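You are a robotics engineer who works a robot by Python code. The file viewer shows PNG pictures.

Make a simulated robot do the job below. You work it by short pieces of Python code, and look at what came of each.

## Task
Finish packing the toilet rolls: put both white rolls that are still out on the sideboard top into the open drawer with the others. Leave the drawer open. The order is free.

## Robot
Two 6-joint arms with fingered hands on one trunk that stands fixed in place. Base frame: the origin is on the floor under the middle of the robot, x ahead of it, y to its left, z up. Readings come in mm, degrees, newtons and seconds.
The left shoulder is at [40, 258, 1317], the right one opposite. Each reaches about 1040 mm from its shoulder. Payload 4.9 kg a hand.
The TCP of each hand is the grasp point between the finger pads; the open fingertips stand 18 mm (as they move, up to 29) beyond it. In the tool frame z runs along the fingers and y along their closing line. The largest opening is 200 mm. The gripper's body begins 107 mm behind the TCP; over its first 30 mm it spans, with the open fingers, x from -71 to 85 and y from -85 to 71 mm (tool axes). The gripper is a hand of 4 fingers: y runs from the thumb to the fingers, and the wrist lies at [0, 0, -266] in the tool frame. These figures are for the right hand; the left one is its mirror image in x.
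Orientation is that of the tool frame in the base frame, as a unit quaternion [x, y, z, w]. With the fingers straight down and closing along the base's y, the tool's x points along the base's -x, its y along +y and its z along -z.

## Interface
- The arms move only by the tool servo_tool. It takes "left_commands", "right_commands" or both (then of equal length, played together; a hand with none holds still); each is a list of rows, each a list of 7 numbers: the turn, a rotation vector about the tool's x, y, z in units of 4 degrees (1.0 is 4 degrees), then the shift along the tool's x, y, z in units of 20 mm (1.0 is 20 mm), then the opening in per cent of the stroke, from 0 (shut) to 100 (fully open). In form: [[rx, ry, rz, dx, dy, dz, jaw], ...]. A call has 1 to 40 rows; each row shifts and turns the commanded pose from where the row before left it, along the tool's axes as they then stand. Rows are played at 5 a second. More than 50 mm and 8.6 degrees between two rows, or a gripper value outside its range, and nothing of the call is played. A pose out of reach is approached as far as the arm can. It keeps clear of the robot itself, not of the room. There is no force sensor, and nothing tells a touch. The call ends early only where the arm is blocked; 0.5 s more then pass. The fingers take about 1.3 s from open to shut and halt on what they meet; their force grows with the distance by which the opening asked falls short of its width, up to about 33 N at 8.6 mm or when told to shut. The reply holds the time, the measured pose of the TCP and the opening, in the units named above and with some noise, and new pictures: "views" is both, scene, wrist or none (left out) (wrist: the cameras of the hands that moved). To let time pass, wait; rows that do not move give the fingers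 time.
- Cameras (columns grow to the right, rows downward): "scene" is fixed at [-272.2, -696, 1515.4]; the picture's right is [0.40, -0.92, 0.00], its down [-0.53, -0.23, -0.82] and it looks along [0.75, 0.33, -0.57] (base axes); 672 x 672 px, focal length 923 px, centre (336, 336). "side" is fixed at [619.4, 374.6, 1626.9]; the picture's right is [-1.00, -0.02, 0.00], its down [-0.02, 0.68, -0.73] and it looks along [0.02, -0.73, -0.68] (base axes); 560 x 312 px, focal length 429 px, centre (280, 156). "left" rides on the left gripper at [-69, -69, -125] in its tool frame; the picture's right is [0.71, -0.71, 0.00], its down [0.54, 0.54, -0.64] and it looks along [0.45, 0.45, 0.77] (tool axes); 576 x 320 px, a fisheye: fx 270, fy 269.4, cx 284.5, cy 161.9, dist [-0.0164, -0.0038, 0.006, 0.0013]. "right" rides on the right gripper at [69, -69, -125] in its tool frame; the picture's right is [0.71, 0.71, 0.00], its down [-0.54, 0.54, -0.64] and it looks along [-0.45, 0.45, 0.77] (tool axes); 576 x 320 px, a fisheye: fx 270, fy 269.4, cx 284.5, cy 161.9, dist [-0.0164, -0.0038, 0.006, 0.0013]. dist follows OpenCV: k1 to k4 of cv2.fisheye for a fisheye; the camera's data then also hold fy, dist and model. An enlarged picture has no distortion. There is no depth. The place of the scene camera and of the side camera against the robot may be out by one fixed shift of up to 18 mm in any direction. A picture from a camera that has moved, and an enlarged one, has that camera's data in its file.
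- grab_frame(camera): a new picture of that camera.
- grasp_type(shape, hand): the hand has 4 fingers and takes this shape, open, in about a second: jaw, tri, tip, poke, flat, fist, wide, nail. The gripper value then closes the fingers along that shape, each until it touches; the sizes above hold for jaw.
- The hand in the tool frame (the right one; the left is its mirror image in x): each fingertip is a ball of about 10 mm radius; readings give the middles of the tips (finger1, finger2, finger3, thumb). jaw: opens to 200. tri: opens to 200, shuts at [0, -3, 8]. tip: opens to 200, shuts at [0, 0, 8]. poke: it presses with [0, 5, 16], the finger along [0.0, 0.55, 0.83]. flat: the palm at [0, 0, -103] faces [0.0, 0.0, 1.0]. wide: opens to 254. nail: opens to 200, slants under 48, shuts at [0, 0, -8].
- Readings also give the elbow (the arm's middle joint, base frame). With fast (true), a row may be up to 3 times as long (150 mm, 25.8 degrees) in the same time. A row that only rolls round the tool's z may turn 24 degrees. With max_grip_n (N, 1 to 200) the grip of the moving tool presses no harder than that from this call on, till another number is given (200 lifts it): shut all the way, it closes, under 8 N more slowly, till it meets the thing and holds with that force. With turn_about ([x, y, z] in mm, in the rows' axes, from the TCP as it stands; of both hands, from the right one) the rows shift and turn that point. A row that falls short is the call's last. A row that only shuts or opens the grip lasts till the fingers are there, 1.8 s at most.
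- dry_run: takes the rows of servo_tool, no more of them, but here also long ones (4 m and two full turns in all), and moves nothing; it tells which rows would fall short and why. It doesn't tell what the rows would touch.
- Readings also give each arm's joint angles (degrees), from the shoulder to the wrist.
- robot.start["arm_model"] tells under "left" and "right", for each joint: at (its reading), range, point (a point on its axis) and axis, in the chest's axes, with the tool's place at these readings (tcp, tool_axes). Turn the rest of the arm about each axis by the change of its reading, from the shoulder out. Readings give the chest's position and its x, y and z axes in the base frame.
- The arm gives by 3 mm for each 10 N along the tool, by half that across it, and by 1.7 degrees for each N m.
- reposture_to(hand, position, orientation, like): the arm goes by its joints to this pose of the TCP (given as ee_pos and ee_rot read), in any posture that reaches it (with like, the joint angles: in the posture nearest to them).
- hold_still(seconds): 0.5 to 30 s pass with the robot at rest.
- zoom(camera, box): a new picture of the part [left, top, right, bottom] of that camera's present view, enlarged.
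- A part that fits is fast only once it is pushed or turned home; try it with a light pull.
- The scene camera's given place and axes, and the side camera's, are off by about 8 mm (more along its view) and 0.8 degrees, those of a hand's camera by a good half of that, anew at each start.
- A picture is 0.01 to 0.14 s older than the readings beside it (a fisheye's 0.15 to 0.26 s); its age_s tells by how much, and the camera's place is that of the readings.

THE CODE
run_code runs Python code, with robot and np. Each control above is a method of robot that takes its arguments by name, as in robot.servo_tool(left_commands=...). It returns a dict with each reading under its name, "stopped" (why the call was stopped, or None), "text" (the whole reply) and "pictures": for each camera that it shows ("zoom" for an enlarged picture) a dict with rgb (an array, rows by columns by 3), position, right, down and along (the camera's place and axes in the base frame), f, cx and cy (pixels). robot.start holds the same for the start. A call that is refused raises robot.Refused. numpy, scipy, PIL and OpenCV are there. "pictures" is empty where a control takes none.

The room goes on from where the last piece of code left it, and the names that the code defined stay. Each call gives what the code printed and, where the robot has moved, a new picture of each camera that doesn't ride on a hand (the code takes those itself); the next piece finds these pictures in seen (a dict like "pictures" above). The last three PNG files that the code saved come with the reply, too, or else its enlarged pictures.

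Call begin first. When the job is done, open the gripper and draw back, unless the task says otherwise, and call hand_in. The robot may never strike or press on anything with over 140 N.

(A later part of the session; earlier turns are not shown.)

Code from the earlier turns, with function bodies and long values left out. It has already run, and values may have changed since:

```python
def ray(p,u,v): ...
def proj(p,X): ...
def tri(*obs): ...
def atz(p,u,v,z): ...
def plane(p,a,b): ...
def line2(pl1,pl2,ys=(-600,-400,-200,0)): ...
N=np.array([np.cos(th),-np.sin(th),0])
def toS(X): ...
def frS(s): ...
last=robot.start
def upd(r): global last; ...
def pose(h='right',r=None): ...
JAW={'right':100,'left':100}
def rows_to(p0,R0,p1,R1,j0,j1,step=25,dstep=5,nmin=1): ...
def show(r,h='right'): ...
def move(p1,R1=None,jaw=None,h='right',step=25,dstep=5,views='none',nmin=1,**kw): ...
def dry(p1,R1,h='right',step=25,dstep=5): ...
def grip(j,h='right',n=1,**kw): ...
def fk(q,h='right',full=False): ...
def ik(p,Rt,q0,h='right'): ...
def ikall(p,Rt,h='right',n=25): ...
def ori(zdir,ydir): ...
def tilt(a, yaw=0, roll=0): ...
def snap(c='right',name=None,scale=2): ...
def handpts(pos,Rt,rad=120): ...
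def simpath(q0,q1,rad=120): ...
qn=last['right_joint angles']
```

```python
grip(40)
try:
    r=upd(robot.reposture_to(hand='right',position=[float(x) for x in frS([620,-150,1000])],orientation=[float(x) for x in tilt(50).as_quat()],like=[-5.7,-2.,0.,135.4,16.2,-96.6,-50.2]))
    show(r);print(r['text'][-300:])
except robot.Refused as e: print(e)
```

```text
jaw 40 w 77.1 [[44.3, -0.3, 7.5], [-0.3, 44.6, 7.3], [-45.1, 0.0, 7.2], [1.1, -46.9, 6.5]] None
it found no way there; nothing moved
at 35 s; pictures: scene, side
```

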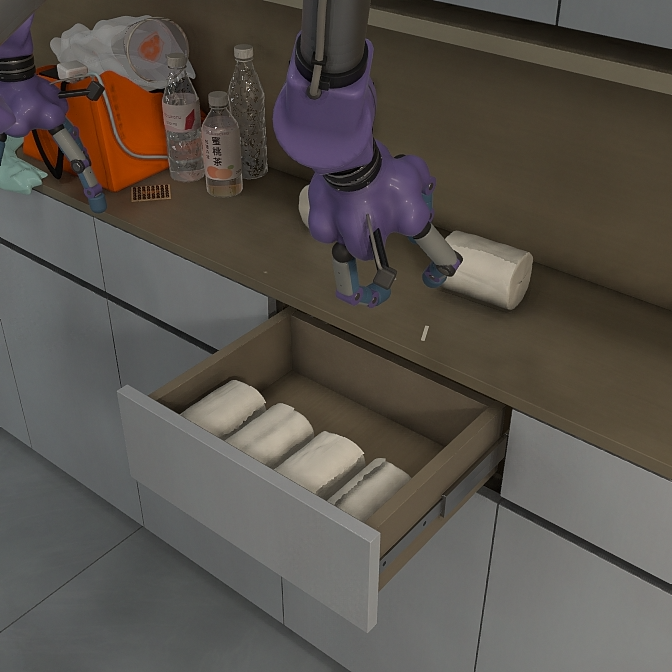

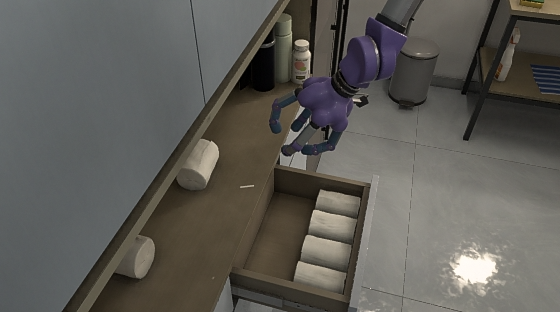

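```python
p0,R0=pose()
tp=frS([660,-260,1010]);tR=tilt(30)
print(ik(tp,tR,last['right_joint angles']))
d=dry(tp,tR);print(d)
if 'short' not in d: move(tp,tR,step=12)
qn=last['right_joint angles']
for s,a in [([620,-150,1000],50),([660,-170,1000],45),([680,-170,980],40),([650,-170,950],35)]:
    q,e=ik(frS(s),tilt(a),[-5.7,-2.,0.,135.4,16.2,-96.6,-50.2]);mx,mz,out=simpath(qn,q,90);print(s,a,q,e,mx,mz);print('     ',[list(map(int,x)) for x in out])
```

```text
(array([-29.7, 135. ,   0. , 122.7,  72.4, -35.7,  10.1]), 0.0)
every row is in reach
right fingertips at the last pose, as now bent (base frame): [[535.0, -416.0, 981.0], [584.0, -383.0, 1004.0], [610.0, -436.0, 1026.0], [559.0, -472.0, 1004.0]]
t 36.1 stop None pos [ 568.3 -425.9 1008.8] S [ 661.  -259.7 1008.8] z [ 0.485 -0.133 -0.864] y [ 0.261  0.965 -0.001] w 79.0 q [-29.8, 135.2, 0.0, 122.5, 72.3, -35.5, 10.0] elb [198.2, -520.9, 1528.2]
   err [ 1.   0.  -1.2] 0.3
[620, -150, 1000] 50 [ -5.7  -2.    0.  135.4  16.2 -96.6 -50.2] 0.0 748 888
      [[661, -260, 1010], [658, -274, 1000], [654, -279, 989], [652, -275, 979], [650, -265, 972], [650, -250, 968], [648, -232, 969], [646, -212, 973], [642, -192, 981], [633, -172, 990], [620, -150, 1000]]
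[660, -170, 1000] 45 [   2.9   11.6    0.   128.7   32.2 -107.3  -37.2] 0.0 754 908
      [[661, -260, 1010], [666, -281, 1011], [670, -296, 1009], [673, -303, 1004], [675, -303, 998], [676, -296, 992], [677, -282, 988], [676, -262, 986], [674, -236, 987], [668, -205, 991], [660, -170, 1000]]
[680, -170, 980] 40 [   7.3   12.3    0.   122.4   36.8 -111.2  -35.5] 0.0 771 899
      [[661, -260, 1010], [673, -286, 1017], [681, -307, 1018], [687, -321, 1015], [691, -327, 1008], [693, -324, 998], [694, -311, 988], [694, -289, 979], [692, -257, 974], [688, -217, 974], [680, -170, 980]]
[650, -170, 950] 35 [   4.3   11.7    0.   123.4   39.7 -115.2  -33.2] 0.0 760 876
      [[661, -260, 1010], [670, -288, 1013], [675, -309, 1011], [678, -323, 1004], [679, -329, 993], [678, -325, 980], [675, -312, 967], [672, -289, 955], [667, -257, 948], [660, -217, 946], [650, -170, 951]]
at 36 s; pictures: scene, side
```

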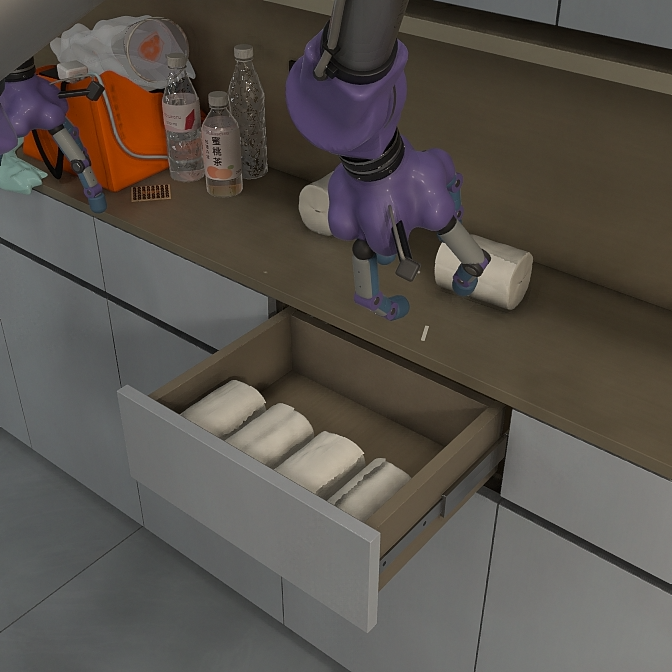

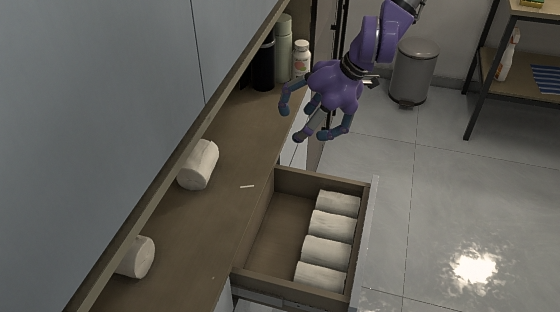

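```python
def repost(s,Rt,like):
    try:
        r=upd(robot.reposture_to(hand='right',position=[float(x) for x in frS(s)],orientation=[float(x) for x in Rt.as_quat()],like=[float(x) for x in like]))
        show(r);print(r['text'][-200:]);return True
    except robot.Refused as e: print(e);return False
ok=repost([660,-170,1000],tilt(45),[2.9,11.6,0,128.7,32.2,-107.3,-37.2])
if ok:
    robot.hold_still(seconds=0.5);V2=snap('right','v2')
```

```text
it found no way there; nothing moved
at 36 s; pictures: scene, side
```

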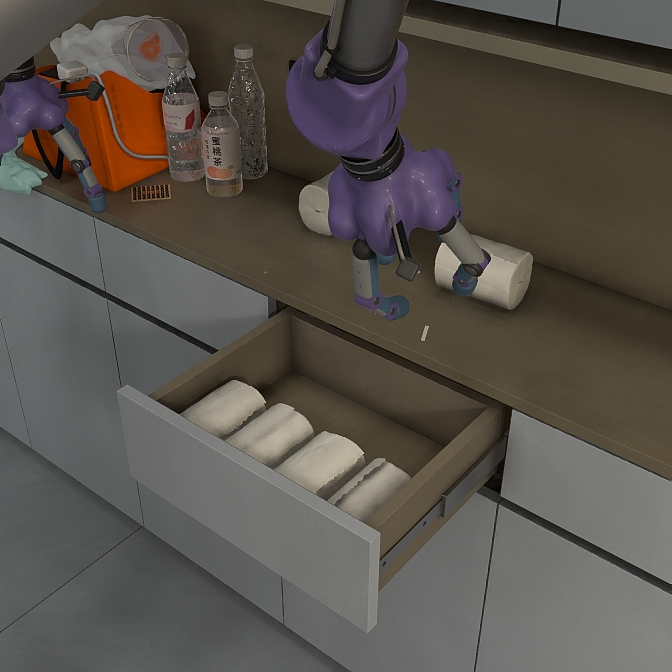

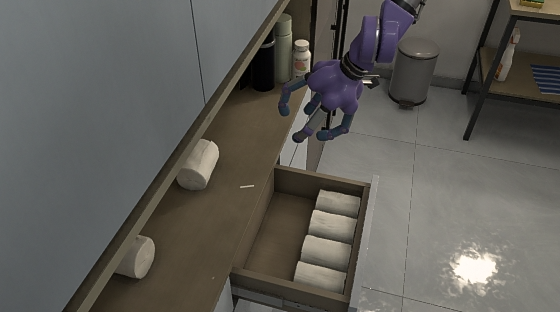

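```python
qn=np.array(last['right_joint angles'])
cands=[]
for s,a in [([660,-260,1010],30),([660,-300,950],30),([640,-350,950],20),([620,-400,950],10),([620,-400,1000],20),([660,-250,920],20),([600,-450,950],10)]:
    q,e=ik(frS(s),tilt(a),[5,50,0,110,70,-110,-20]);mx,mz,out=simpath(qn,q,90);print(s,a,q,e,mx,mz);print('     ',[list(map(int,x)) for x in out])
    print(dry(frS(s),tilt(a))[:250])
```

```text
[660, -260, 1010] 30 [   8.    45.     0.   122.7   74.1 -118.1  -14.8] 0.0 758 946
      [[661, -260, 1010], [670, -288, 1022], [674, -312, 1029], [674, -330, 1032], [673, -342, 1030], [670, -346, 1026], [667, -343, 1020], [664, -332, 1014], [662, -314, 1010], [661, -290, 1008], [660, -260, 1010]]
every row is in reach
right fingertips at the last pose, as now bent (base frame): [[530.0, -414.0, 979.0], [585.0, -379.0, 1004.0], [613.0, -438.0, 1028.0], [558.0, -474.0, 1004.0]]
[660, -300, 950] 30 [ -2.8  55.4   0.  119.4  67.9 -96.2 -21.6] 0.0 762 890
      [[661, -260, 1010], [670, -283, 1017], [675, -304, 1020], [677, -322, 1018], [677, -335, 1014], [676, -344, 1006], [674, -347, 996], [670, -344, 985], [667, -335, 973], [664, -320, 961], [660, -300, 950]]
every row is in reach
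right fingertips at the last pose, as now bent (base frame): [[519.0, -453.0, 919.0], [574.0, -417.0, 944.0], [602.0, -476.0, 968.0], [547.0, -513.0, 944.0]]
[640, -350, 950] 20 [ -6.2  72.    0.  114.8  85.2 -91.  -22.7] 0.0 763 903
      [[661, -260, 1010], [670, -284, 1018], [675, -307, 1022], [677, -327, 1022], [676, -344, 1018], [673, -357, 1012], [668, -366, 1003], [662, -370, 991], [655, -369, 978], [648, -362, 964], [640, -350, 950]]
every row is in reach
right fingertips at the last pose, as now bent (base frame): [[481.0, -494.0, 926.0], [540.0, -460.0, 943.0], [571.0, -519.0, 960.0], [513.0, -555.0, 943.0]]
[620, -400, 950] 10 [-12.4  86.9   0.  108.3 101.6 -84.2 -30.1] 0.0 765 916
      [[661, -260, 1010], [671, -285, 1016], [677, -310, 1019], [678, -333, 1019], [676, -354, 1016], [672, -372, 1010], [664, -386, 1001], [655, -396, 990], [644, -401, 978], [632, -403, 964], [620, -400, 950]]
every row is in reach
right fingertips at the last pose, as now bent (base frame): [[445.0, -536.0, 934.0], [506.0, -502.0, 943.0], [539.0, -562.0, 951.0], [479.0, -597.0, 943.0]]
[620, -400, 1000] 20 [ -9.2  90.    0.  112.5  97.5 -83.4 -24.2] 34.9 765 949
      [[661, -260, 1010], [670, -282, 1019], [676, -304, 1026], [679, -324, 1029], [678, -342, 1030], [676, -357, 1029], [671, -370, 1026], [665, -379, 1020], [658, -384, 1013], [650, -387, 1005], [642, -385, 996]]
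right hand would fall short: row 3, 4, 5, 6 (row 3: the arm can't take that pose from this posture; short by 4.0 mm and 0.0 degrees; no clear posture reaches the last pose from here; it does with the tool turned by [-14.0, 4.0, -5.0] degrees about th
[660, -250, 920] 20 [   9.2   31.6    0.   112.1   69.6 -124.1  -21.5] 0.0 773 872
      [[661, -260, 1010], [678, -297, 1024], [687, -331, 1029], [690, -359, 1026], [689, -378, 1016], [685, -386, 1000], [680, -383, 981], [674, -367, 960], [668, -338, 941], [664, -299, 927], [660, -250, 920]]
right hand would fall short: row 4 (row 4: joint 2 at its end (1 is at the shoulder); short by 10.0 mm and 1.0 degrees; another posture of the arm reaches the last pose)
right fingertips at the last pose, as now bent (base frame): [[528.0, -403.0, 89
[600, -450, 950] 10 [-14.7  90.    0.  103.  105.9 -83.8 -35.5] 29.9 772 916
      [[661, -260, 1010], [674, -288, 1016], [682, -317, 1020], [685, -344, 1020], [684, -368, 1016], [679, -391, 1010], [671, -409, 1000], [661, -424, 989], [649, -434, 975], [635, -440, 960], [620, -441, 944]]
right hand would fall short: row 5, 6, 7, 8, 9 (row 5: the arm can't take that pose from this posture; short by 21.0 mm and 2.0 degrees; no clear posture reaches the last pose from here; it does with the tool turned by [-7.0, 13.0, -2.0] degrees abou
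at 36 s; pictures: scene, side
```

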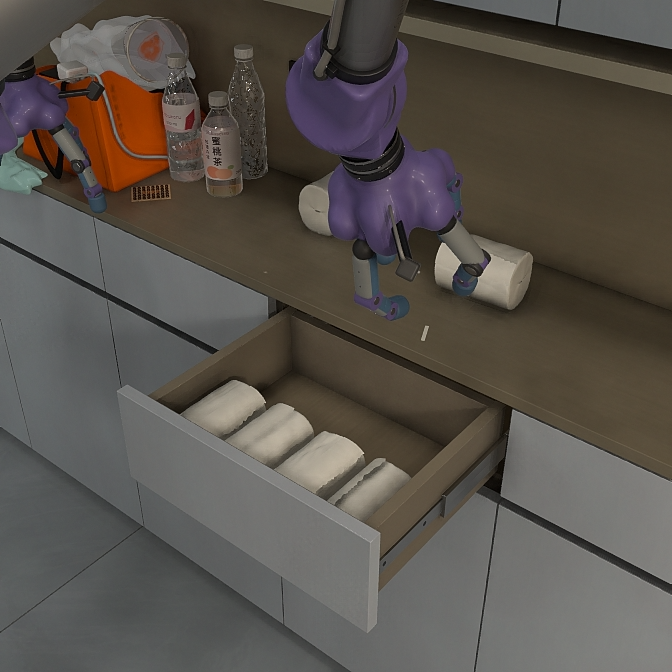

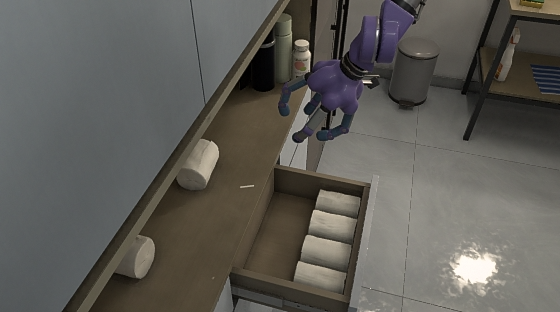

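```python
for s,a,q in [([660,-260,1010],30,[8,45,0,122.7,74.1,-118.1,-14.8]),([660,-300,950],30,[-2.8,55.4,0,119.4,67.9,-96.2,-21.6]),([640,-350,950],20,[-6.2,72,0,114.8,85.2,-91,-22.7]),([660,-250,920],20,[9.2,31.6,0,112.1,69.6,-124.1,-21.5])]:
    ok=repost(s,tilt(a),q)
    if ok: break
```

```text
t 41.7 stop None pos [ 566.9 -425.9 1011. ] S [ 659.6 -260.1 1011. ] z [ 0.478 -0.14  -0.867] y [ 0.27   0.963 -0.006] w 79.0 q [-29.8, 135.2, 0.0, 122.6, 72.6, -36.0, 10.4] elb [198.2, -520.9, 1528.2]
s: [-29.8, 135.2, 0.0, 122.6, 72.6, -36.0, 10.4]
right_elbow: [198.2, -520.9, 1528.2]
chest position: [-0.7, -0.8, 1316.6]
chest axes: [[1.0, 0.0, -0.0001], [0.0, 1.0, -0.0001], [0.0001, 0.0001, 1.0]]
at 42 s; pictures: scene, side
```

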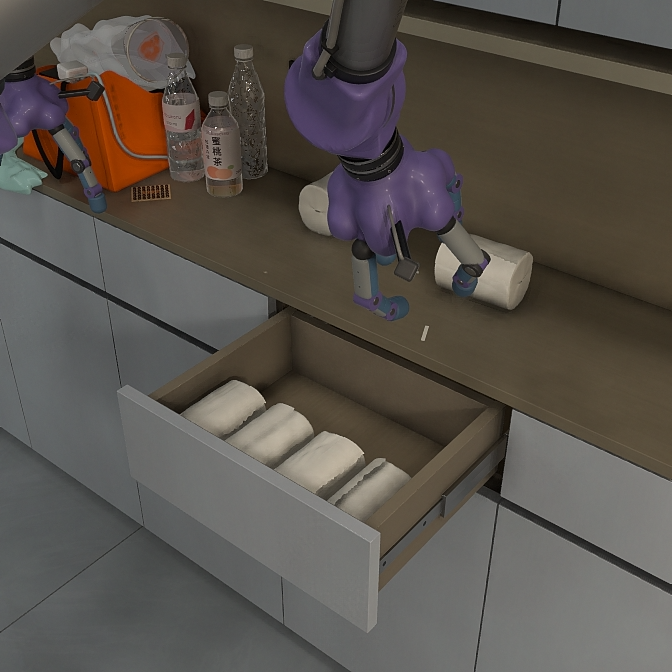

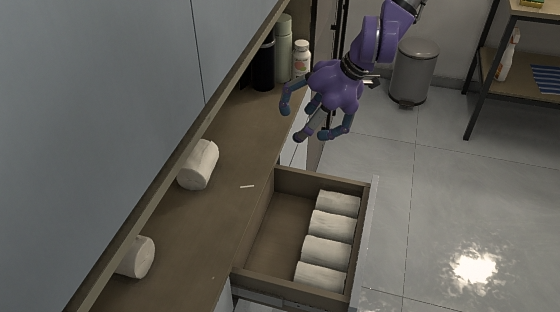

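```python
ok=repost([660,-250,920],tilt(20),[9.2,31.6,0,112.1,69.6,-124.1,-21.5])
if not ok:
    ok=repost([640,-350,950],tilt(20),[-6.2,72,0,114.8,85.2,-91,-22.7])
```

```text
t 48.1 stop None pos [ 569.2 -416.   920.6] S [ 659.2 -249.9  920.6] z [ 0.332 -0.09  -0.939] y [0.262 0.965 0.   ] w 79.0 q [-45.8, 147.8, 0.0, 112.3, 83.7, -20.5, 1.2] elb [288.8, -456.2, 1512.7]
ght_joint angles: [-45.8, 147.8, 0.0, 112.3, 83.7, -20.5, 1.2]
right_elbow: [288.8, -456.2, 1512.7]
chest position: [-0.8, -1.0, 1316.6]
chest axes: [[1.0, 0.0, 0.0], [0.0, 1.0, 0.0], [0.0, 0.0, 1.0]]
at 48 s; pictures: scene, side
```

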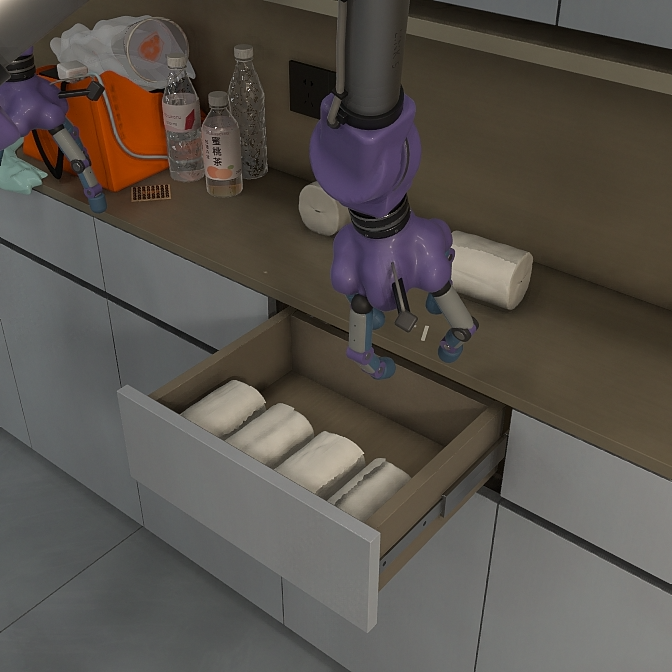

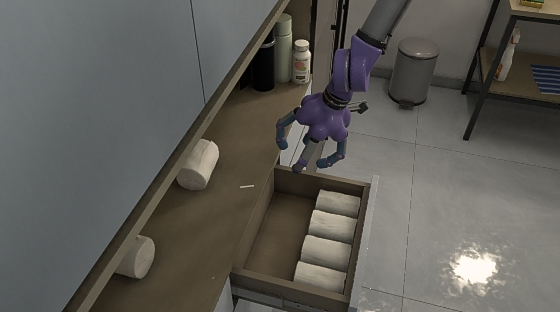

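```python
for s,a,yw in [([960,-190,845],45,0),([940,110,845],55,15),([680,-150,720],0,0),([680,-60,720],15,0),([720,-100,980],45,0),([660,-170,1000],45,0),([680,-170,900],20,0),([680,-100,900],30,0)]:
    t=dry(frS(s),tilt(a,yw)).split('\n')[0];print(s,a,'...',t[t.find('(row'):] if '(row' in t else t)
```

```text
[960, -190, 845] 45 ... every row is in reach
[940, 110, 845] 55 ... every row is in reach
[680, -150, 720] 0 ... every row is in reach
[680, -60, 720] 15 ... every row is in reach
[720, -100, 980] 45 ... every row is in reach
[660, -170, 1000] 45 ... every row is in reach
[680, -170, 900] 20 ... every row is in reach
[680, -100, 900] 30 ... every row is in reach
at 48 s; pictures: scene, side
```

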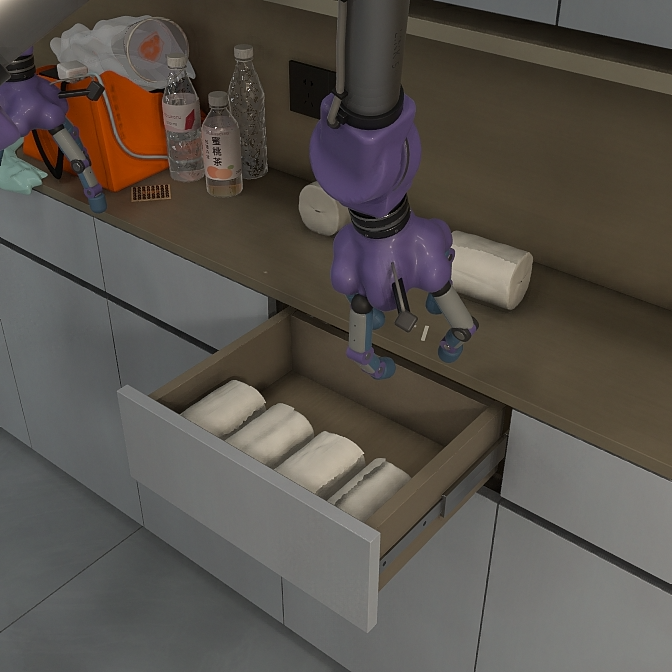

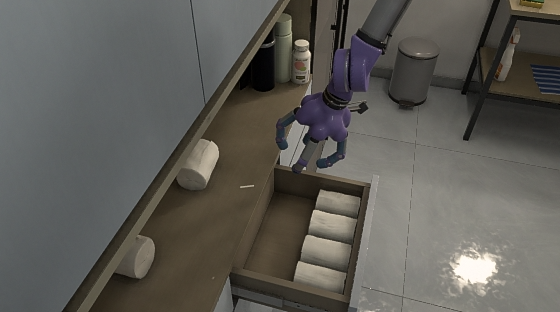

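```python
tp,tR=frS([638,-358,960]),tilt(18)
print(ik(tp,tR,last['right_joint angles']))
print(dry(tp,tR,step=12))
move(tp,tR,step=12)
qn=np.array(last['right_joint angles'])
s=[645,-335,960];q,e=ik(frS(s),tilt(20),[-6.2,72,0,114.8,85.2,-91,-22.7]);print(q,e,simpath(qn,q,90))
ok=repost(s,tilt(20),q)
```

```text
(array([-23.3, 105.3,   0. , 113.9,  94. , -58.4, -24.2]), 0.0)
every row is in reach
right fingertips at the last pose, as now bent (base frame): [[477.0, -503.0, 936.0], [536.0, -468.0, 952.0], [568.0, -528.0, 967.0], [509.0, -563.0, 952.0]]
t 50.5 stop None pos [ 519.4 -514.   960.1] S [ 637.2 -357.6  960.1] z [ 0.292 -0.085 -0.953] y [ 0.266  0.964 -0.005] w 79.0 q [-23.9, 105.9, 0.0, 113.7, 94.1, -57.9, -24.1] elb [110.1, -618.6, 1398.5]
   err [-0.6  0.6  0.1] 0.4
[  -0.6   64.1    0.   115.    85.2 -101.5  -20.9] 0.0 (736, 911, [array([ 638., -359.,  958.]), array([ 637., -364.,  959.]), array([ 636., -368.,  959.]), array([ 635., -369.,  959.]), array([ 635., -369.,  958.]), array([ 636., -367.,  958.]), array([ 636., -364.,  957.]), array([ 638., -359.,  957.]), array([ 640., -352.,  958.]), array([ 642., -344.,  958.]), array([ 645., -335.,  960.])])
t 53.2 stop None pos [ 534.3 -494.6  960.2] S [ 646.5 -335.   960.2] z [ 0.324 -0.091 -0.942] y [ 0.266  0.964 -0.002] w 79.0 q [-28.8, 115.8, 0.0, 114.9, 91.7, -47.4, -19.6] elb [150.9, -591.3, 1444.8]
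 angles: [-28.8, 115.8, 0.0, 114.9, 91.7, -47.4, -19.6]
right_elbow: [150.9, -591.3, 1444.8]
chest position: [-0.8, -0.9, 1316.6]
chest axes: [[1.0, 0.0, 0.0], [0.0, 1.0, -0.0001], [0.0, 0.0001, 1.0]]
at 53 s; pictures: scene, side
```

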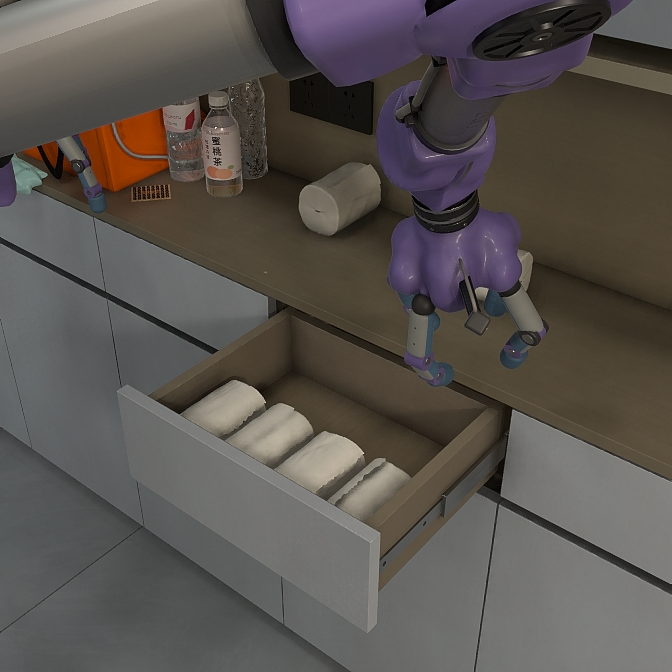

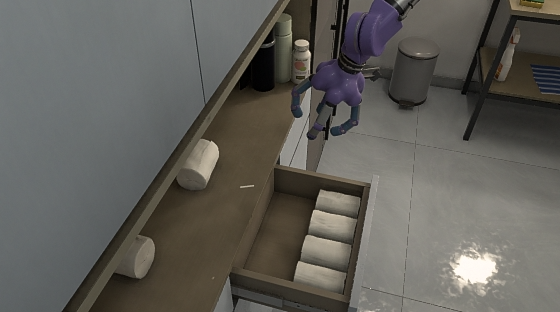

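```python
def path_rows(poses,step=25,dstep=5,jaw=None):
    p0,R0=pose();rows=[];j=JAW['right'] if jaw is None else jaw
    for p1,R1 in poses:
        rows+=rows_to(p0,R0,np.array(p1),R1,j,j,step,dstep);p0,R0=np.array(p1),R1
    return rows
def dryrows(rows,**kw):
    t=robot.dry_run(right_commands=rows,**kw)['text'].split('\n')[0];return t
goal=(frS([680,-170,920]),tilt(25))
print('direct',dryrows(path_rows([goal])))
qn=np.array(last['right_joint angles'])
# path that follows joints across the fold
def qpose(q):
    p,Rr=fk(q);p0,R0=pose();pm,Rm=fk(last['right_joint angles']);return p+(p0-pm),Rr
for name,qs in {
 'plain':[[-20,100,0,114,90,-65,-20],[-14,90,0,114,89,-75,-20],[-9,80,0,114,88,-85,-20],[-3,70,0,114,87,-95,-20]],
 'q1down':[[-10,100,0,114,90,-75,-20],[-8,91,0,114,89,-85,-20],[-12,82,0,114,88,-80,-20],[-12,70,0,114,87,-85,-20]],
 }.items():
    ps=[qpose(q) for q in qs];print([toS(p[0]) for p in ps])
    rows=path_rows(ps+[goal],step=45,dstep=8);print(name,len(rows),dryrows(rows))
```

```text
direct right hand would fall short: row 4, 5, 6, 7 (row 4: joint 2 at its end (1 is at the shoulder); short by 7.0 mm and 0.0 degrees; another posture of the arm reaches the last pose)
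[array([ 647.6, -373.3,  966.8]), array([ 648.1, -374.7,  968.7]), array([ 644.6, -367.2,  961.1]), array([ 649.6, -348.1,  963.2])]
plain 9 every row is in reach
[array([ 685.3, -396.5, 1051.8]), array([ 667.9, -406.6, 1023.2]), array([ 638.2, -362.5,  947.6]), array([ 606.5, -328. ,  895.5])]
q1down 13 every row is in reach
at 53 s; pictures: scene, side
```

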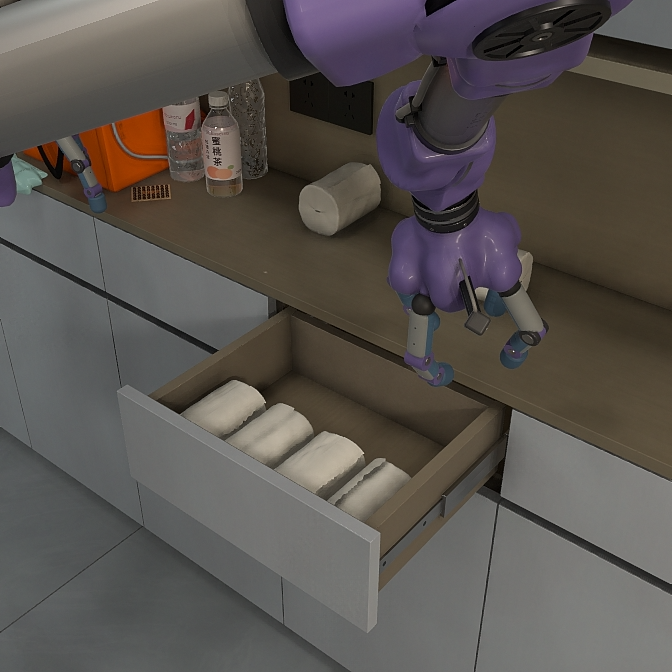

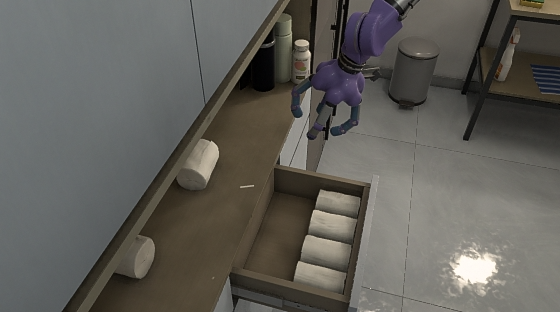

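```python
qs=[[-10,100,0,114,90,-75,-20],[-8,91,0,114,89,-85,-20],[-12,82,0,114,88,-80,-20],[-11,74,0,114,87,-85,-20]]
ps=[qpose(q) for q in qs];print([toS(p[0]) for p in ps])
rows=path_rows(ps,step=30,dstep=6);print(len(rows),dryrows(rows))
r=upd(robot.servo_tool(right_commands=rows,views='none'));show(r);print(r['text'][-250:])
```

```text
[array([ 685.3, -396.5, 1051.8]), array([ 667.9, -406.6, 1023.2]), array([ 638.2, -362.5,  947.6]), array([ 622.2, -346.1,  919.3])]
12 every row is in reach
t 55.0 stop None pos [ 534.8 -568.  1024.4] S [ 666.4 -405.6 1024.4] z [ 0.338 -0.262 -0.904] y [ 0.302  0.94  -0.159] w 79.0 q [-8.6, 92.0, 0.0, 114.1, 88.8, -83.6, -19.8] elb [73.1, -631.9, 1323.7]
arm can't take that pose from this posture; short by 23.0 mm and 3.0 degrees)
right joints allow a turn about the tool's z of: [190.0, -150.0]
chest position: [-0.8, -0.8, 1316.6]
chest axes: [[1.0, 0.0, 0.0], [0.0, 1.0, -0.0001], [0.0, 0.0001, 1.0]]
at 55 s; pictures: scene, side
```

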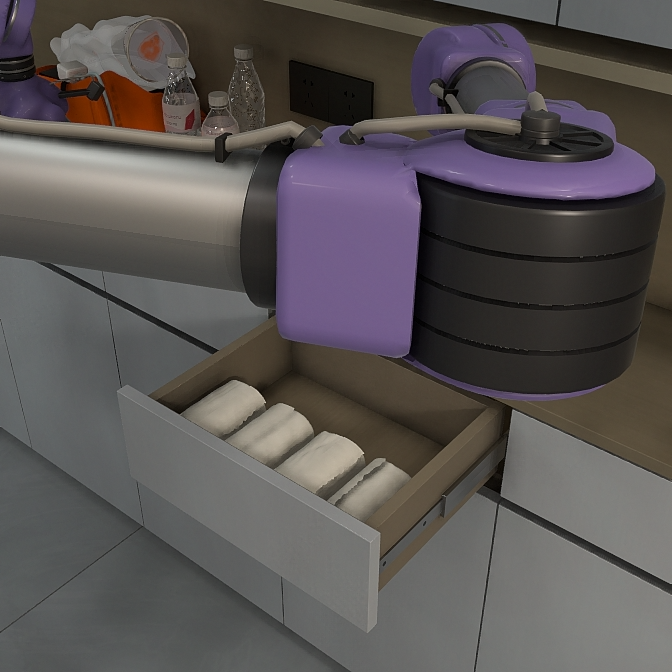

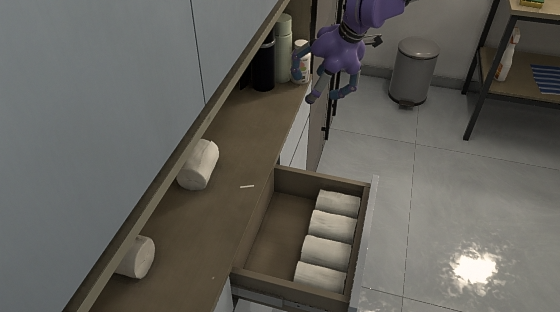

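```python
print(last['text'][-600:])
qn=np.array(last['right_joint angles'])
s=[680,-170,960];q,e=ik(frS(s),tilt(35),[5,20,0,120,50,-110,-20]);print(q,e,simpath(qn,q,90))
ok=repost(s,tilt(35),q)
```

```text
e_rot: [0.135, 0.966, -0.109, 0.19]
right_grip_width: 79.0
right_shape: jaw
right_fingertips: [[49.8, -0.7, 7.9], [-0.3, 49.4, 8.7], [-49.8, -0.6, 7.7], [0.4, -49.3, 8.6]]
right_joint angles: [-8.6, 92.0, 0.0, 114.1, 88.8, -83.6, -19.8]
right_elbow: [73.1, -631.9, 1323.7]
right hand out of reach, approached as far as the arm can: row 7 (row 7: the arm can't take that pose from this posture; short by 23.0 mm and 3.0 degrees)
right joints allow a turn about the tool's z of: [190.0, -150.0]
chest position: [-0.8, -0.8, 1316.6]
chest axes: [[1.0, 0.0, 0.0], [0.0, 1.0, -0.0001], [0.0, 0.0001, 1.0]]
[   9.1   12.4    0.   118.9   41.  -115.7  -33.4] 0.0 (769, 881, [array([ 667., -406., 1023.]), array([ 669., -397., 1005.]), array([ 671., -383.,  988.]), array([ 674., -365.,  974.]), array([ 677., -344.,  962.]), array([ 680., -319.,  953.]), array([ 683., -292.,  948.]), array([ 684., -264.,  945.]), array([ 684., -233.,  947.]), array([ 683., -202.,  951.]), array([ 680., -170.,  960.])])
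t 59.6 stop None pos [ 598.5 -400.6  950.3] S [ 683.4 -227.3  950.3] z [ 0.565 -0.114 -0.817] y [0.22  0.975 0.016] w 79.0 q [-44.1, 147.8, 0.0, 118.9, 35.5, -29.4, 50.5] elb [280.9, -458.5, 1522.3]
ht_joint angles: [-44.1, 147.8, 0.0, 118.9, 35.5, -29.4, 50.5]
right_elbow: [280.9, -458.5, 1522.3]
chest position: [-0.8, -1.0, 1316.6]
chest axes: [[1.0, 0.0, 0.0], [0.0, 1.0, 0.0], [0.0, 0.0, 1.0]]
at 60 s; pictures: scene, side
```

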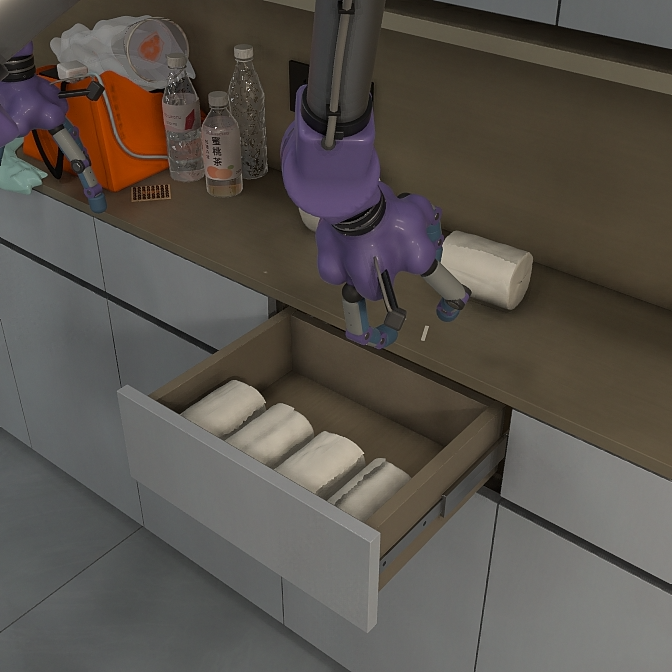

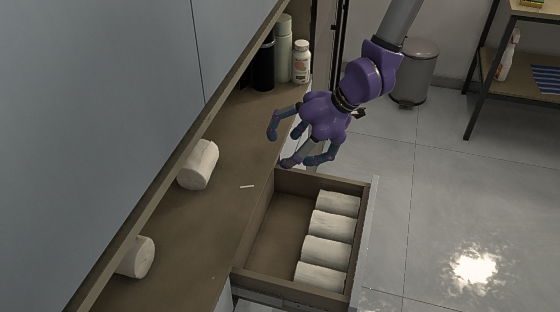

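```python
def qrel(q):
    p,Rr=fk(q);p0,R0=pose();pm,Rm=fk(last['right_joint angles']);return p+(p0-pm),Rr*Rm.inv()*R0
p1,R1=qrel([-19,100,0,116,89,-85,-20]);print(toS(p1))
move(p1,R1,step=20)
p1,R1=qrel([-12,90,0,116,89,-95,-20]);print(toS(p1))
r=move(p1,R1,step=3,dstep=1);print(r['text'][-420:-150])
```

```text
[ 620.6 -433.9  980.7]
t 62.3 stop None pos [ 487.9 -520.5  992.3] S [ 608.6 -372.2  992.3] z [ 0.161 -0.393 -0.905] y [ 0.226  0.908 -0.354] w 79.0 q [-29.4, 128.5, 0.0, 120.2, 94.9, -64.7, -8.0] elb [181.1, -547.3, 1500.9]
   err [ 4.8 62.7 11.6] 2.6
[ 625.  -429.9  989.2]
t 66.9 stop None pos [ 487.7 -580.8  991.1] S [ 624.4 -430.4  991.1] z [ 0.189 -0.353 -0.916] y [ 0.208  0.926 -0.314] w 79.0 q [-15.3, 96.3, 0.0, 115.7, 90.3, -88.7, -20.2] elb [80.6, -627.1, 1346.0]
   err [-0.7 -0.4  1.9] 0.4
_grip_width: 79.0
right_shape: jaw
right_fingertips: [[49.8, -0.7, 7.9], [-0.3, 49.4, 8.7], [-49.8, -0.6, 7.7], [-0.9, -49.8, 8.0]]
right_joint angles: [-15.3, 96.3, 0.0, 115.7, 90.3, -88.7, -20.2]
right_elbow: [80.6, -627.1, 1346.0]
right joints allow a turn about the
at 67 s; pictures: scene, side
```

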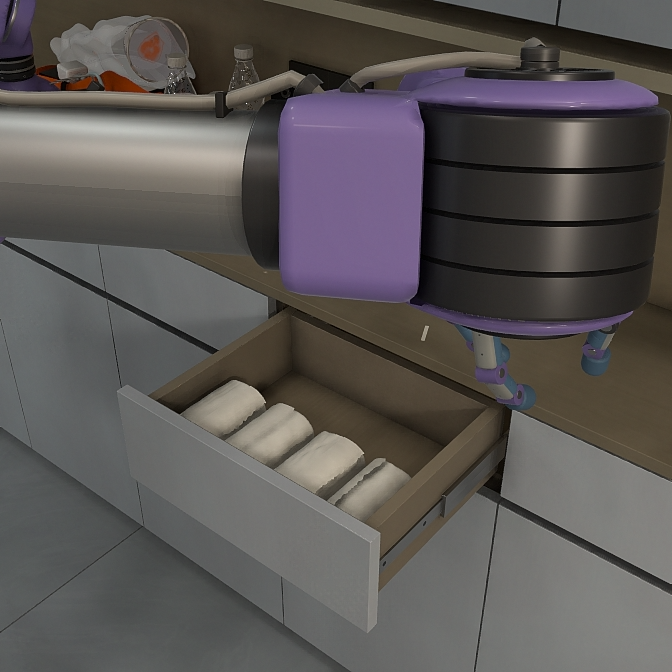

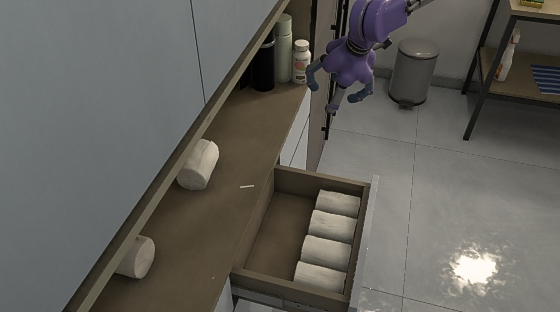

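```python
def rel(dp,h='right',n=1,**kw):
    p0,R0=pose(h);d=R0.inv().apply(np.array(dp,float))/20/n
    r=upd(robot.servo_tool(**{h+'_commands':[[0,0,0,*map(float,d),float(JAW[h])]]*n},views='none',**kw));return r
for i in range(6):
    r=rel([0,-0.6,0]);print(r['right_joint angles'],'out of reach' in r['text'])
    if 'out of reach' in r['text'] or r['right_joint angles'][1]<92.5: break
q=np.array(last['right_joint angles']);qt=q+[-3,0,0,0,0,20,0];qt[1]=78
p1,R1=qrel(qt);p0,R0=pose()
rows=rows_to(p0,R0,p1,R1,JAW['right'],JAW['right'],1e9,1e9);print(np.round(rows,2),toS(p1))
r=upd(robot.servo_tool(right_commands=rows,views='none',fast=True));show(r);print(r['text'][-450:-150])
```

```text
[-14.7, 95.5, 0.0, 115.7, 90.4, -89.7, -20.2] False
[-14.8, 95.6, 0.0, 115.6, 90.4, -89.5, -20.3] False
[-14.8, 95.5, 0.0, 115.6, 90.4, -89.6, -20.3] False
[-13.7, 93.6, 0.0, 115.4, 90.2, -91.6, -20.5] False
[-13.6, 93.2, 0.0, 115.4, 89.9, -91.8, -20.5] False
[-13.2, 92.7, 0.0, 115.4, 90.0, -92.4, -20.6] False
[[-6.9   0.28  4.16  1.35  7.33  1.76 40.  ]] [ 602.7 -309.2  904.8]
Traceback (most recent call last):
  File "code25", line 11, in <module>
    r=upd(robot.servo_tool(right_commands=rows,views='none',fast=True));show(r);print(r['text'][-450:-150])
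          ~~~~~~~~~~~~~~~~^^^^^^^^^^^^^^^^^^^^^^^^^^^^^^^^^^^^^^^^^^^^
Refused: row 1 steps farther than a row can; nothing moved
at 70 s; pictures: scene, side
```

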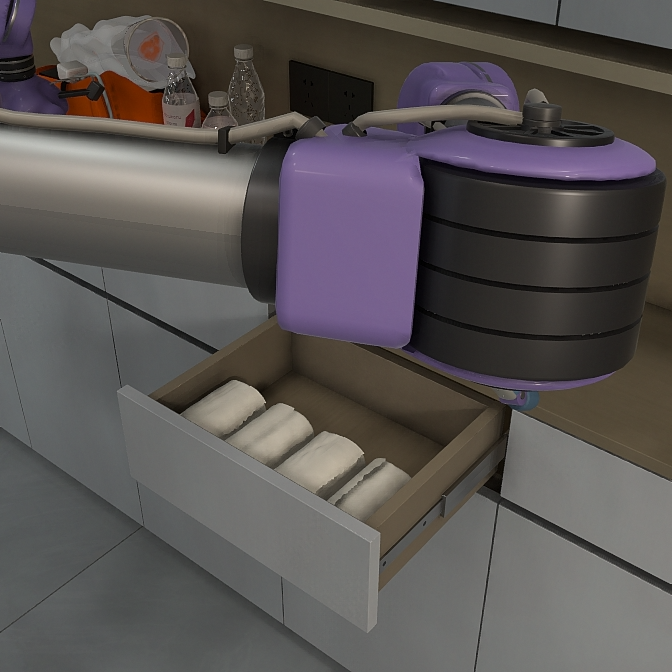

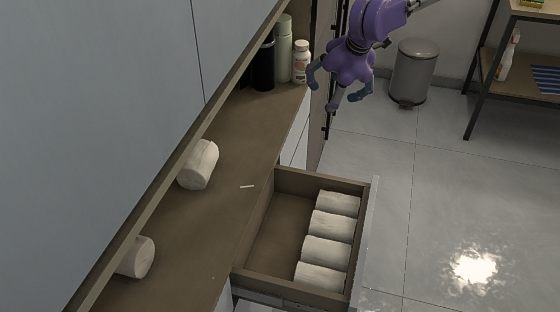

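```python
for i in range(4):
    r=rel([0,-0.4,0]);print(r['right_joint angles'],'out of reach' in r['text'])
    if 'out of reach' in r['text'] or r['right_joint angles'][1]<91.5: break
W=np.array([0,0,-266.])
def wrow(qt):
    p1,R1=qrel(qt);p0,R0=pose()
    w0=p0+R0.apply(W);w1=p1+R1.apply(W);print('wrist shift',(w1-w0).round(1),'tcp',toS(p1),np.linalg.norm(p1-p0))
    return rows_to(w0,R0,w1,R1,JAW['right'],JAW['right'],1e9,1e9)
q=np.array(last['right_joint angles']);qt=q+[-2,0,0,0,0,12,0];qt[1]=84
rows=wrow(qt);print(np.round(rows,2))
r=upd(robot.servo_tool(right_commands=rows,views='none',fast=True,turn_about=[0,0,-266]));show(r);print(r['text'][-450:-150])
```

```text
[-13.2, 92.7, 0.0, 115.2, 89.9, -92.3, -20.8] False
[-13.2, 92.7, 0.0, 115.2, 89.9, -92.3, -20.8] False
[-13.2, 92.7, 0.0, 115.2, 89.9, -92.3, -20.8] False
[-13.2, 92.6, 0.0, 115.1, 89.9, -92.3, -21.0] False
wrist shift [-12.3   1.  -47.7] tcp [ 610.6 -361.9  931. ] 96.3958854072231
[[-4.15  0.16  2.34  1.19  0.67  2.05 40.  ]]
t 72.3 stop None pos [ 491.3 -510.7  932.5] S [ 609.3 -361.9  932.5] z [ 0.251 -0.079 -0.965] y [0.303 0.953 0.001] w 79.0 q [-16.5, 86.6, 0.0, 115.4, 90.2, -77.7, -20.5] elb [66.6, -633.3, 1284.3]
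t_ee_rot: [0.152, 0.979, -0.02, 0.131]
right_grip_width: 79.0
right_shape: jaw
right_fingertips: [[49.8, -0.7, 7.9], [-0.3, 49.4, 8.7], [-49.8, -0.6, 7.7], [-0.2, -49.9, 7.7]]
right_joint angles: [-16.5, 86.6, 0.0, 115.4, 90.2, -77.7, -20.5]
right_elbow: [66.6, -633.3, 1284.3]
right joints allow a t
at 72 s; pictures: scene, side
```

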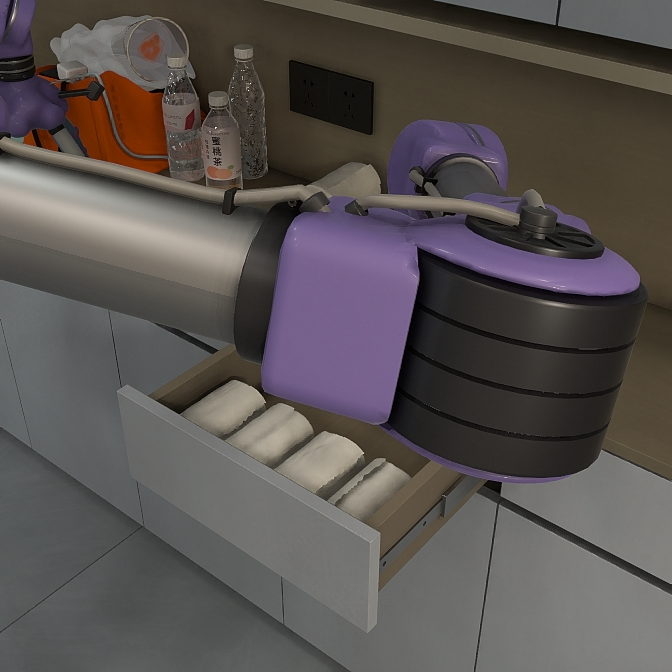

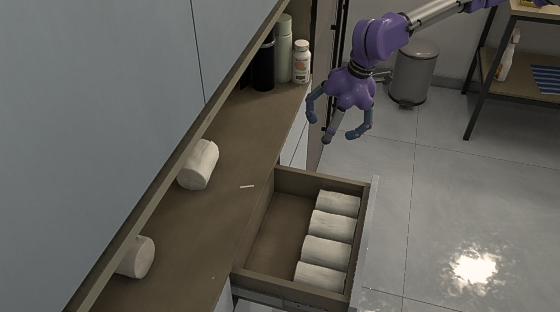

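```python
r=rel([0,10,-5]);print(r['right_joint angles'])
if r['right_joint angles'][1]<85:
    r=rel([0,40,0],n=4);print(r['right_joint angles'])
    move(frS([700,-170,960]),tilt(38),step=15,dstep=3)
    grip(100);robot.hold_still(seconds=0.5);V2=snap('right','v2')
```

```text
[-12.1, 77.3, 0.0, 116.0, 88.3, -87.4, -19.4]
[-5.3, 62.0, 0.0, 119.1, 85.8, -105.5, -13.7]
t 76.9 stop None pos [ 629.7 -351.3  960.7] S [ 700.4 -171.5  960.7] z [ 0.589 -0.167 -0.791] y [ 0.271  0.963 -0.002] w 79.0 q [9.6, 12.9, 0.0, 116.9, 37.4, -109.7, -36.3] elb [134.4, -341.7, 963.7]
   err [-0.  -1.5  0.7] 0.4
jaw 100 w 199.9 [[110.3, 0.1, 8.2], [-0.3, 109.7, 8.4], [-109.5, 0.9, 8.0], [-0.3, -110.2, 7.8]] None
at 79 s; pictures: scene, side, v2.png
```

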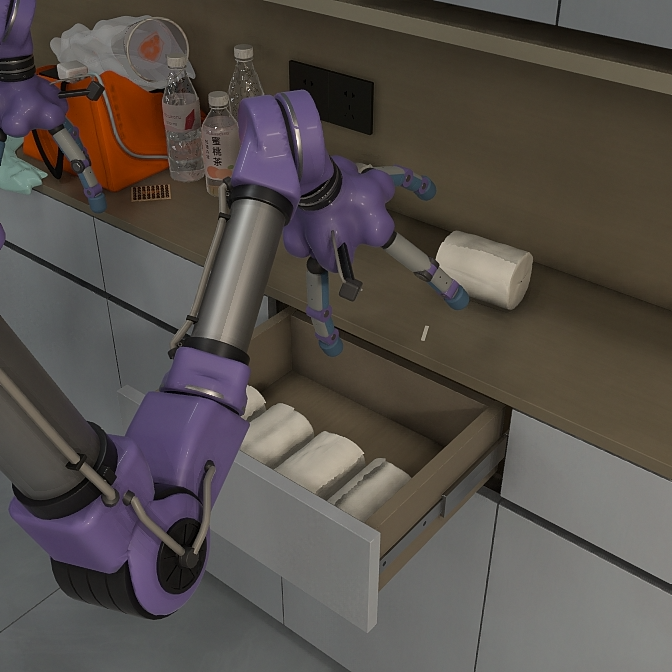

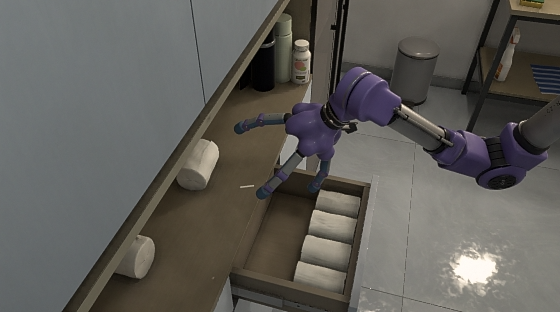

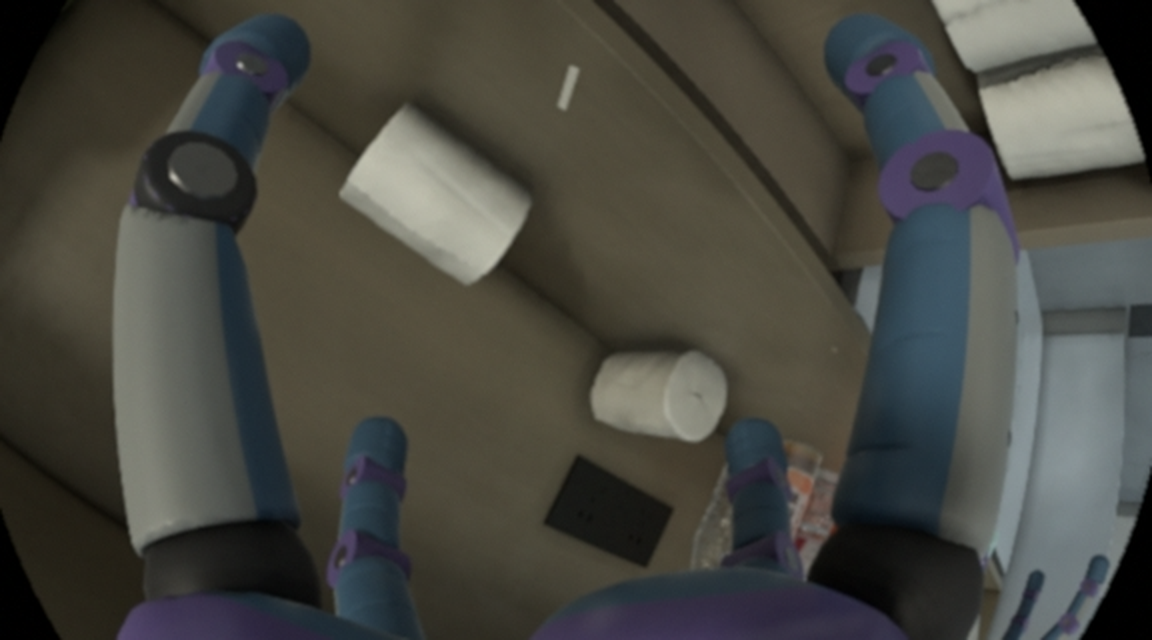

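```python
def rec(name):
    upd(robot.hold_still(seconds=0.5))
    d={'pose':pose(),'tips':np.array(last['right_fingertips']),'hand':snap('right',name)}
    d['scene']=snap('scene');d['side']=snap('side');return d
REC={}
REC['v2']=rec(None)
def safe_move(s,Rt,**kw):
    q,e=ik(frS(s),Rt,last['right_joint angles']);d=dry(frS(s),Rt).split('\n')[0]
    print('ik',q,e,d)
    if 'short' in d or e>3: raise Exception('not reachable')
    return move(frS(s),Rt,**kw)
safe_move([800,20,960],tilt(50,10),step=20,dstep=4);REC['v3']=rec('v3')
safe_move([810,-230,940],tilt(42,0),step=20,dstep=4);REC['v4']=rec('v4')
safe_move([680,-140,890],tilt(15,0),step=20,dstep=4);REC['v5']=rec('v5')
```

```text
ik [ 21.1 -13.1   0.   94.4   4.6 -77.3 -63.9] 0.0 right hand would fall short: row 7, 8, 9 (row 7: the arm would meet the robot's body; short by 7.0 mm and 1.0 degrees; no clear posture reaches the last pose from here; it does with the tool turned by [1.0, 15.0, 0.0] degrees about the base axes)
Traceback (most recent call last):
  File "code28", line 13, in <module>
    safe_move([800,20,960],tilt(50,10),step=20,dstep=4);REC['v3']=rec('v3')
    ~~~~~~~~~^^^^^^^^^^^^^^^^^^^^^^^^^^^^^^^^^^^^^^^^^^
  File "code28", line 11, in safe_move
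    if 'short' in d or e>3: raise Exception('not reachable')
                            ^^^^^^^^^^^^^^^^^^^^^^^^^^^^^^^^
Exception: not reachable
at 79 s; pictures: scene, side
```

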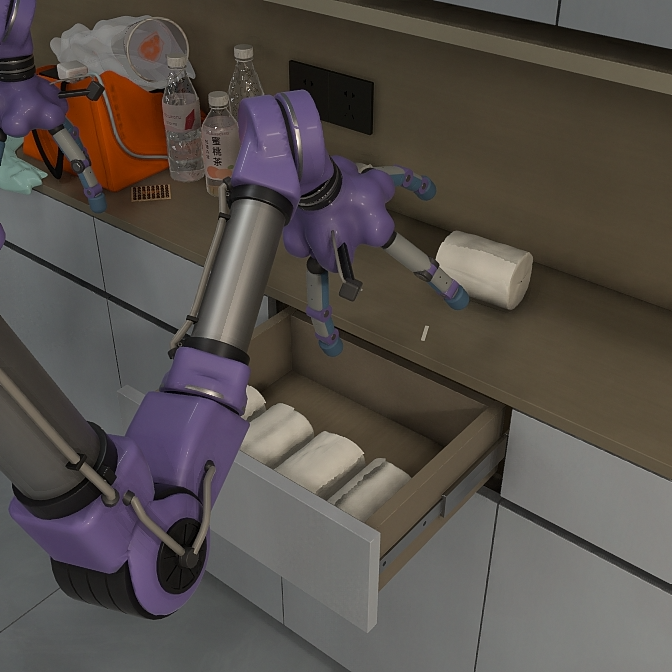

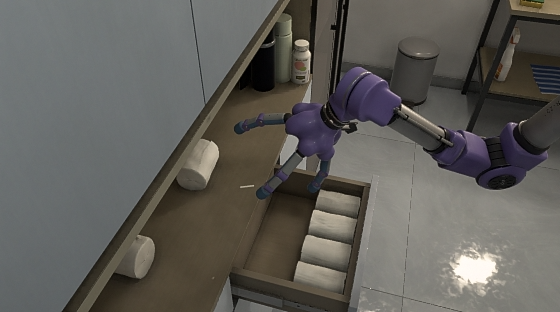

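```python
safe_move([810,10,960],tilt(50,25),step=20,dstep=4);REC['v3']=rec('v3')
safe_move([810,-230,940],tilt(42,0),step=20,dstep=4);REC['v4']=rec('v4')
safe_move([680,-140,890],tilt(15,0),step=20,dstep=4);REC['v5']=rec('v5')
```

```text
ik [ 22.4  -3.    0.   93.8  27.5 -79.  -77.2] 0.0 every row is in reach
t 82.0 stop None pos [ 783.3 -201.8  957.8] S [808.8  13.5 957.8] z [ 0.754  0.132 -0.643] y [-0.173  0.985 -0.002] w 199.9 q [22.1, -3.1, 0.0, 93.9, 27.6, -78.8, -77.7] elb [212.3, -238.7, 984.8]
   err [-0.3  3.7 -2.2] 0.4
ik [ 17.6  21.9   0.   98.1  36.5 -89.3 -46.2] 0.0 every row is in reach
t 85.5 stop None pos [ 717.7 -438.3  941.9] S [ 808.3 -232.   941.9] z [ 0.645 -0.178 -0.743] y [ 0.265  0.964 -0.   ] w 199.9 q [17.4, 22.6, 0.0, 98.4, 37.3, -89.5, -45.9] elb [172.4, -399.7, 998.7]
   err [-2.1 -1.5  1.9] 0.0
ik [  19.     6.6    0.   100.9   52.1 -133.5  -25.5] 0.0 every row is in reach
t 88.3 stop None pos [ 620.2 -315.6  889. ] S [ 681.7 -139.6  889. ] z [ 0.246 -0.071 -0.967] y [ 0.266  0.964 -0.003] w 199.9 q [19.3, 6.7, 0.0, 100.4, 51.7, -133.3, -25.8] elb [192.2, -303.0, 976.8]
   err [ 1.8 -0.  -1. ] 0.2
at 89 s; pictures: scene, side, v3.png, v4.png, v5.png
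```

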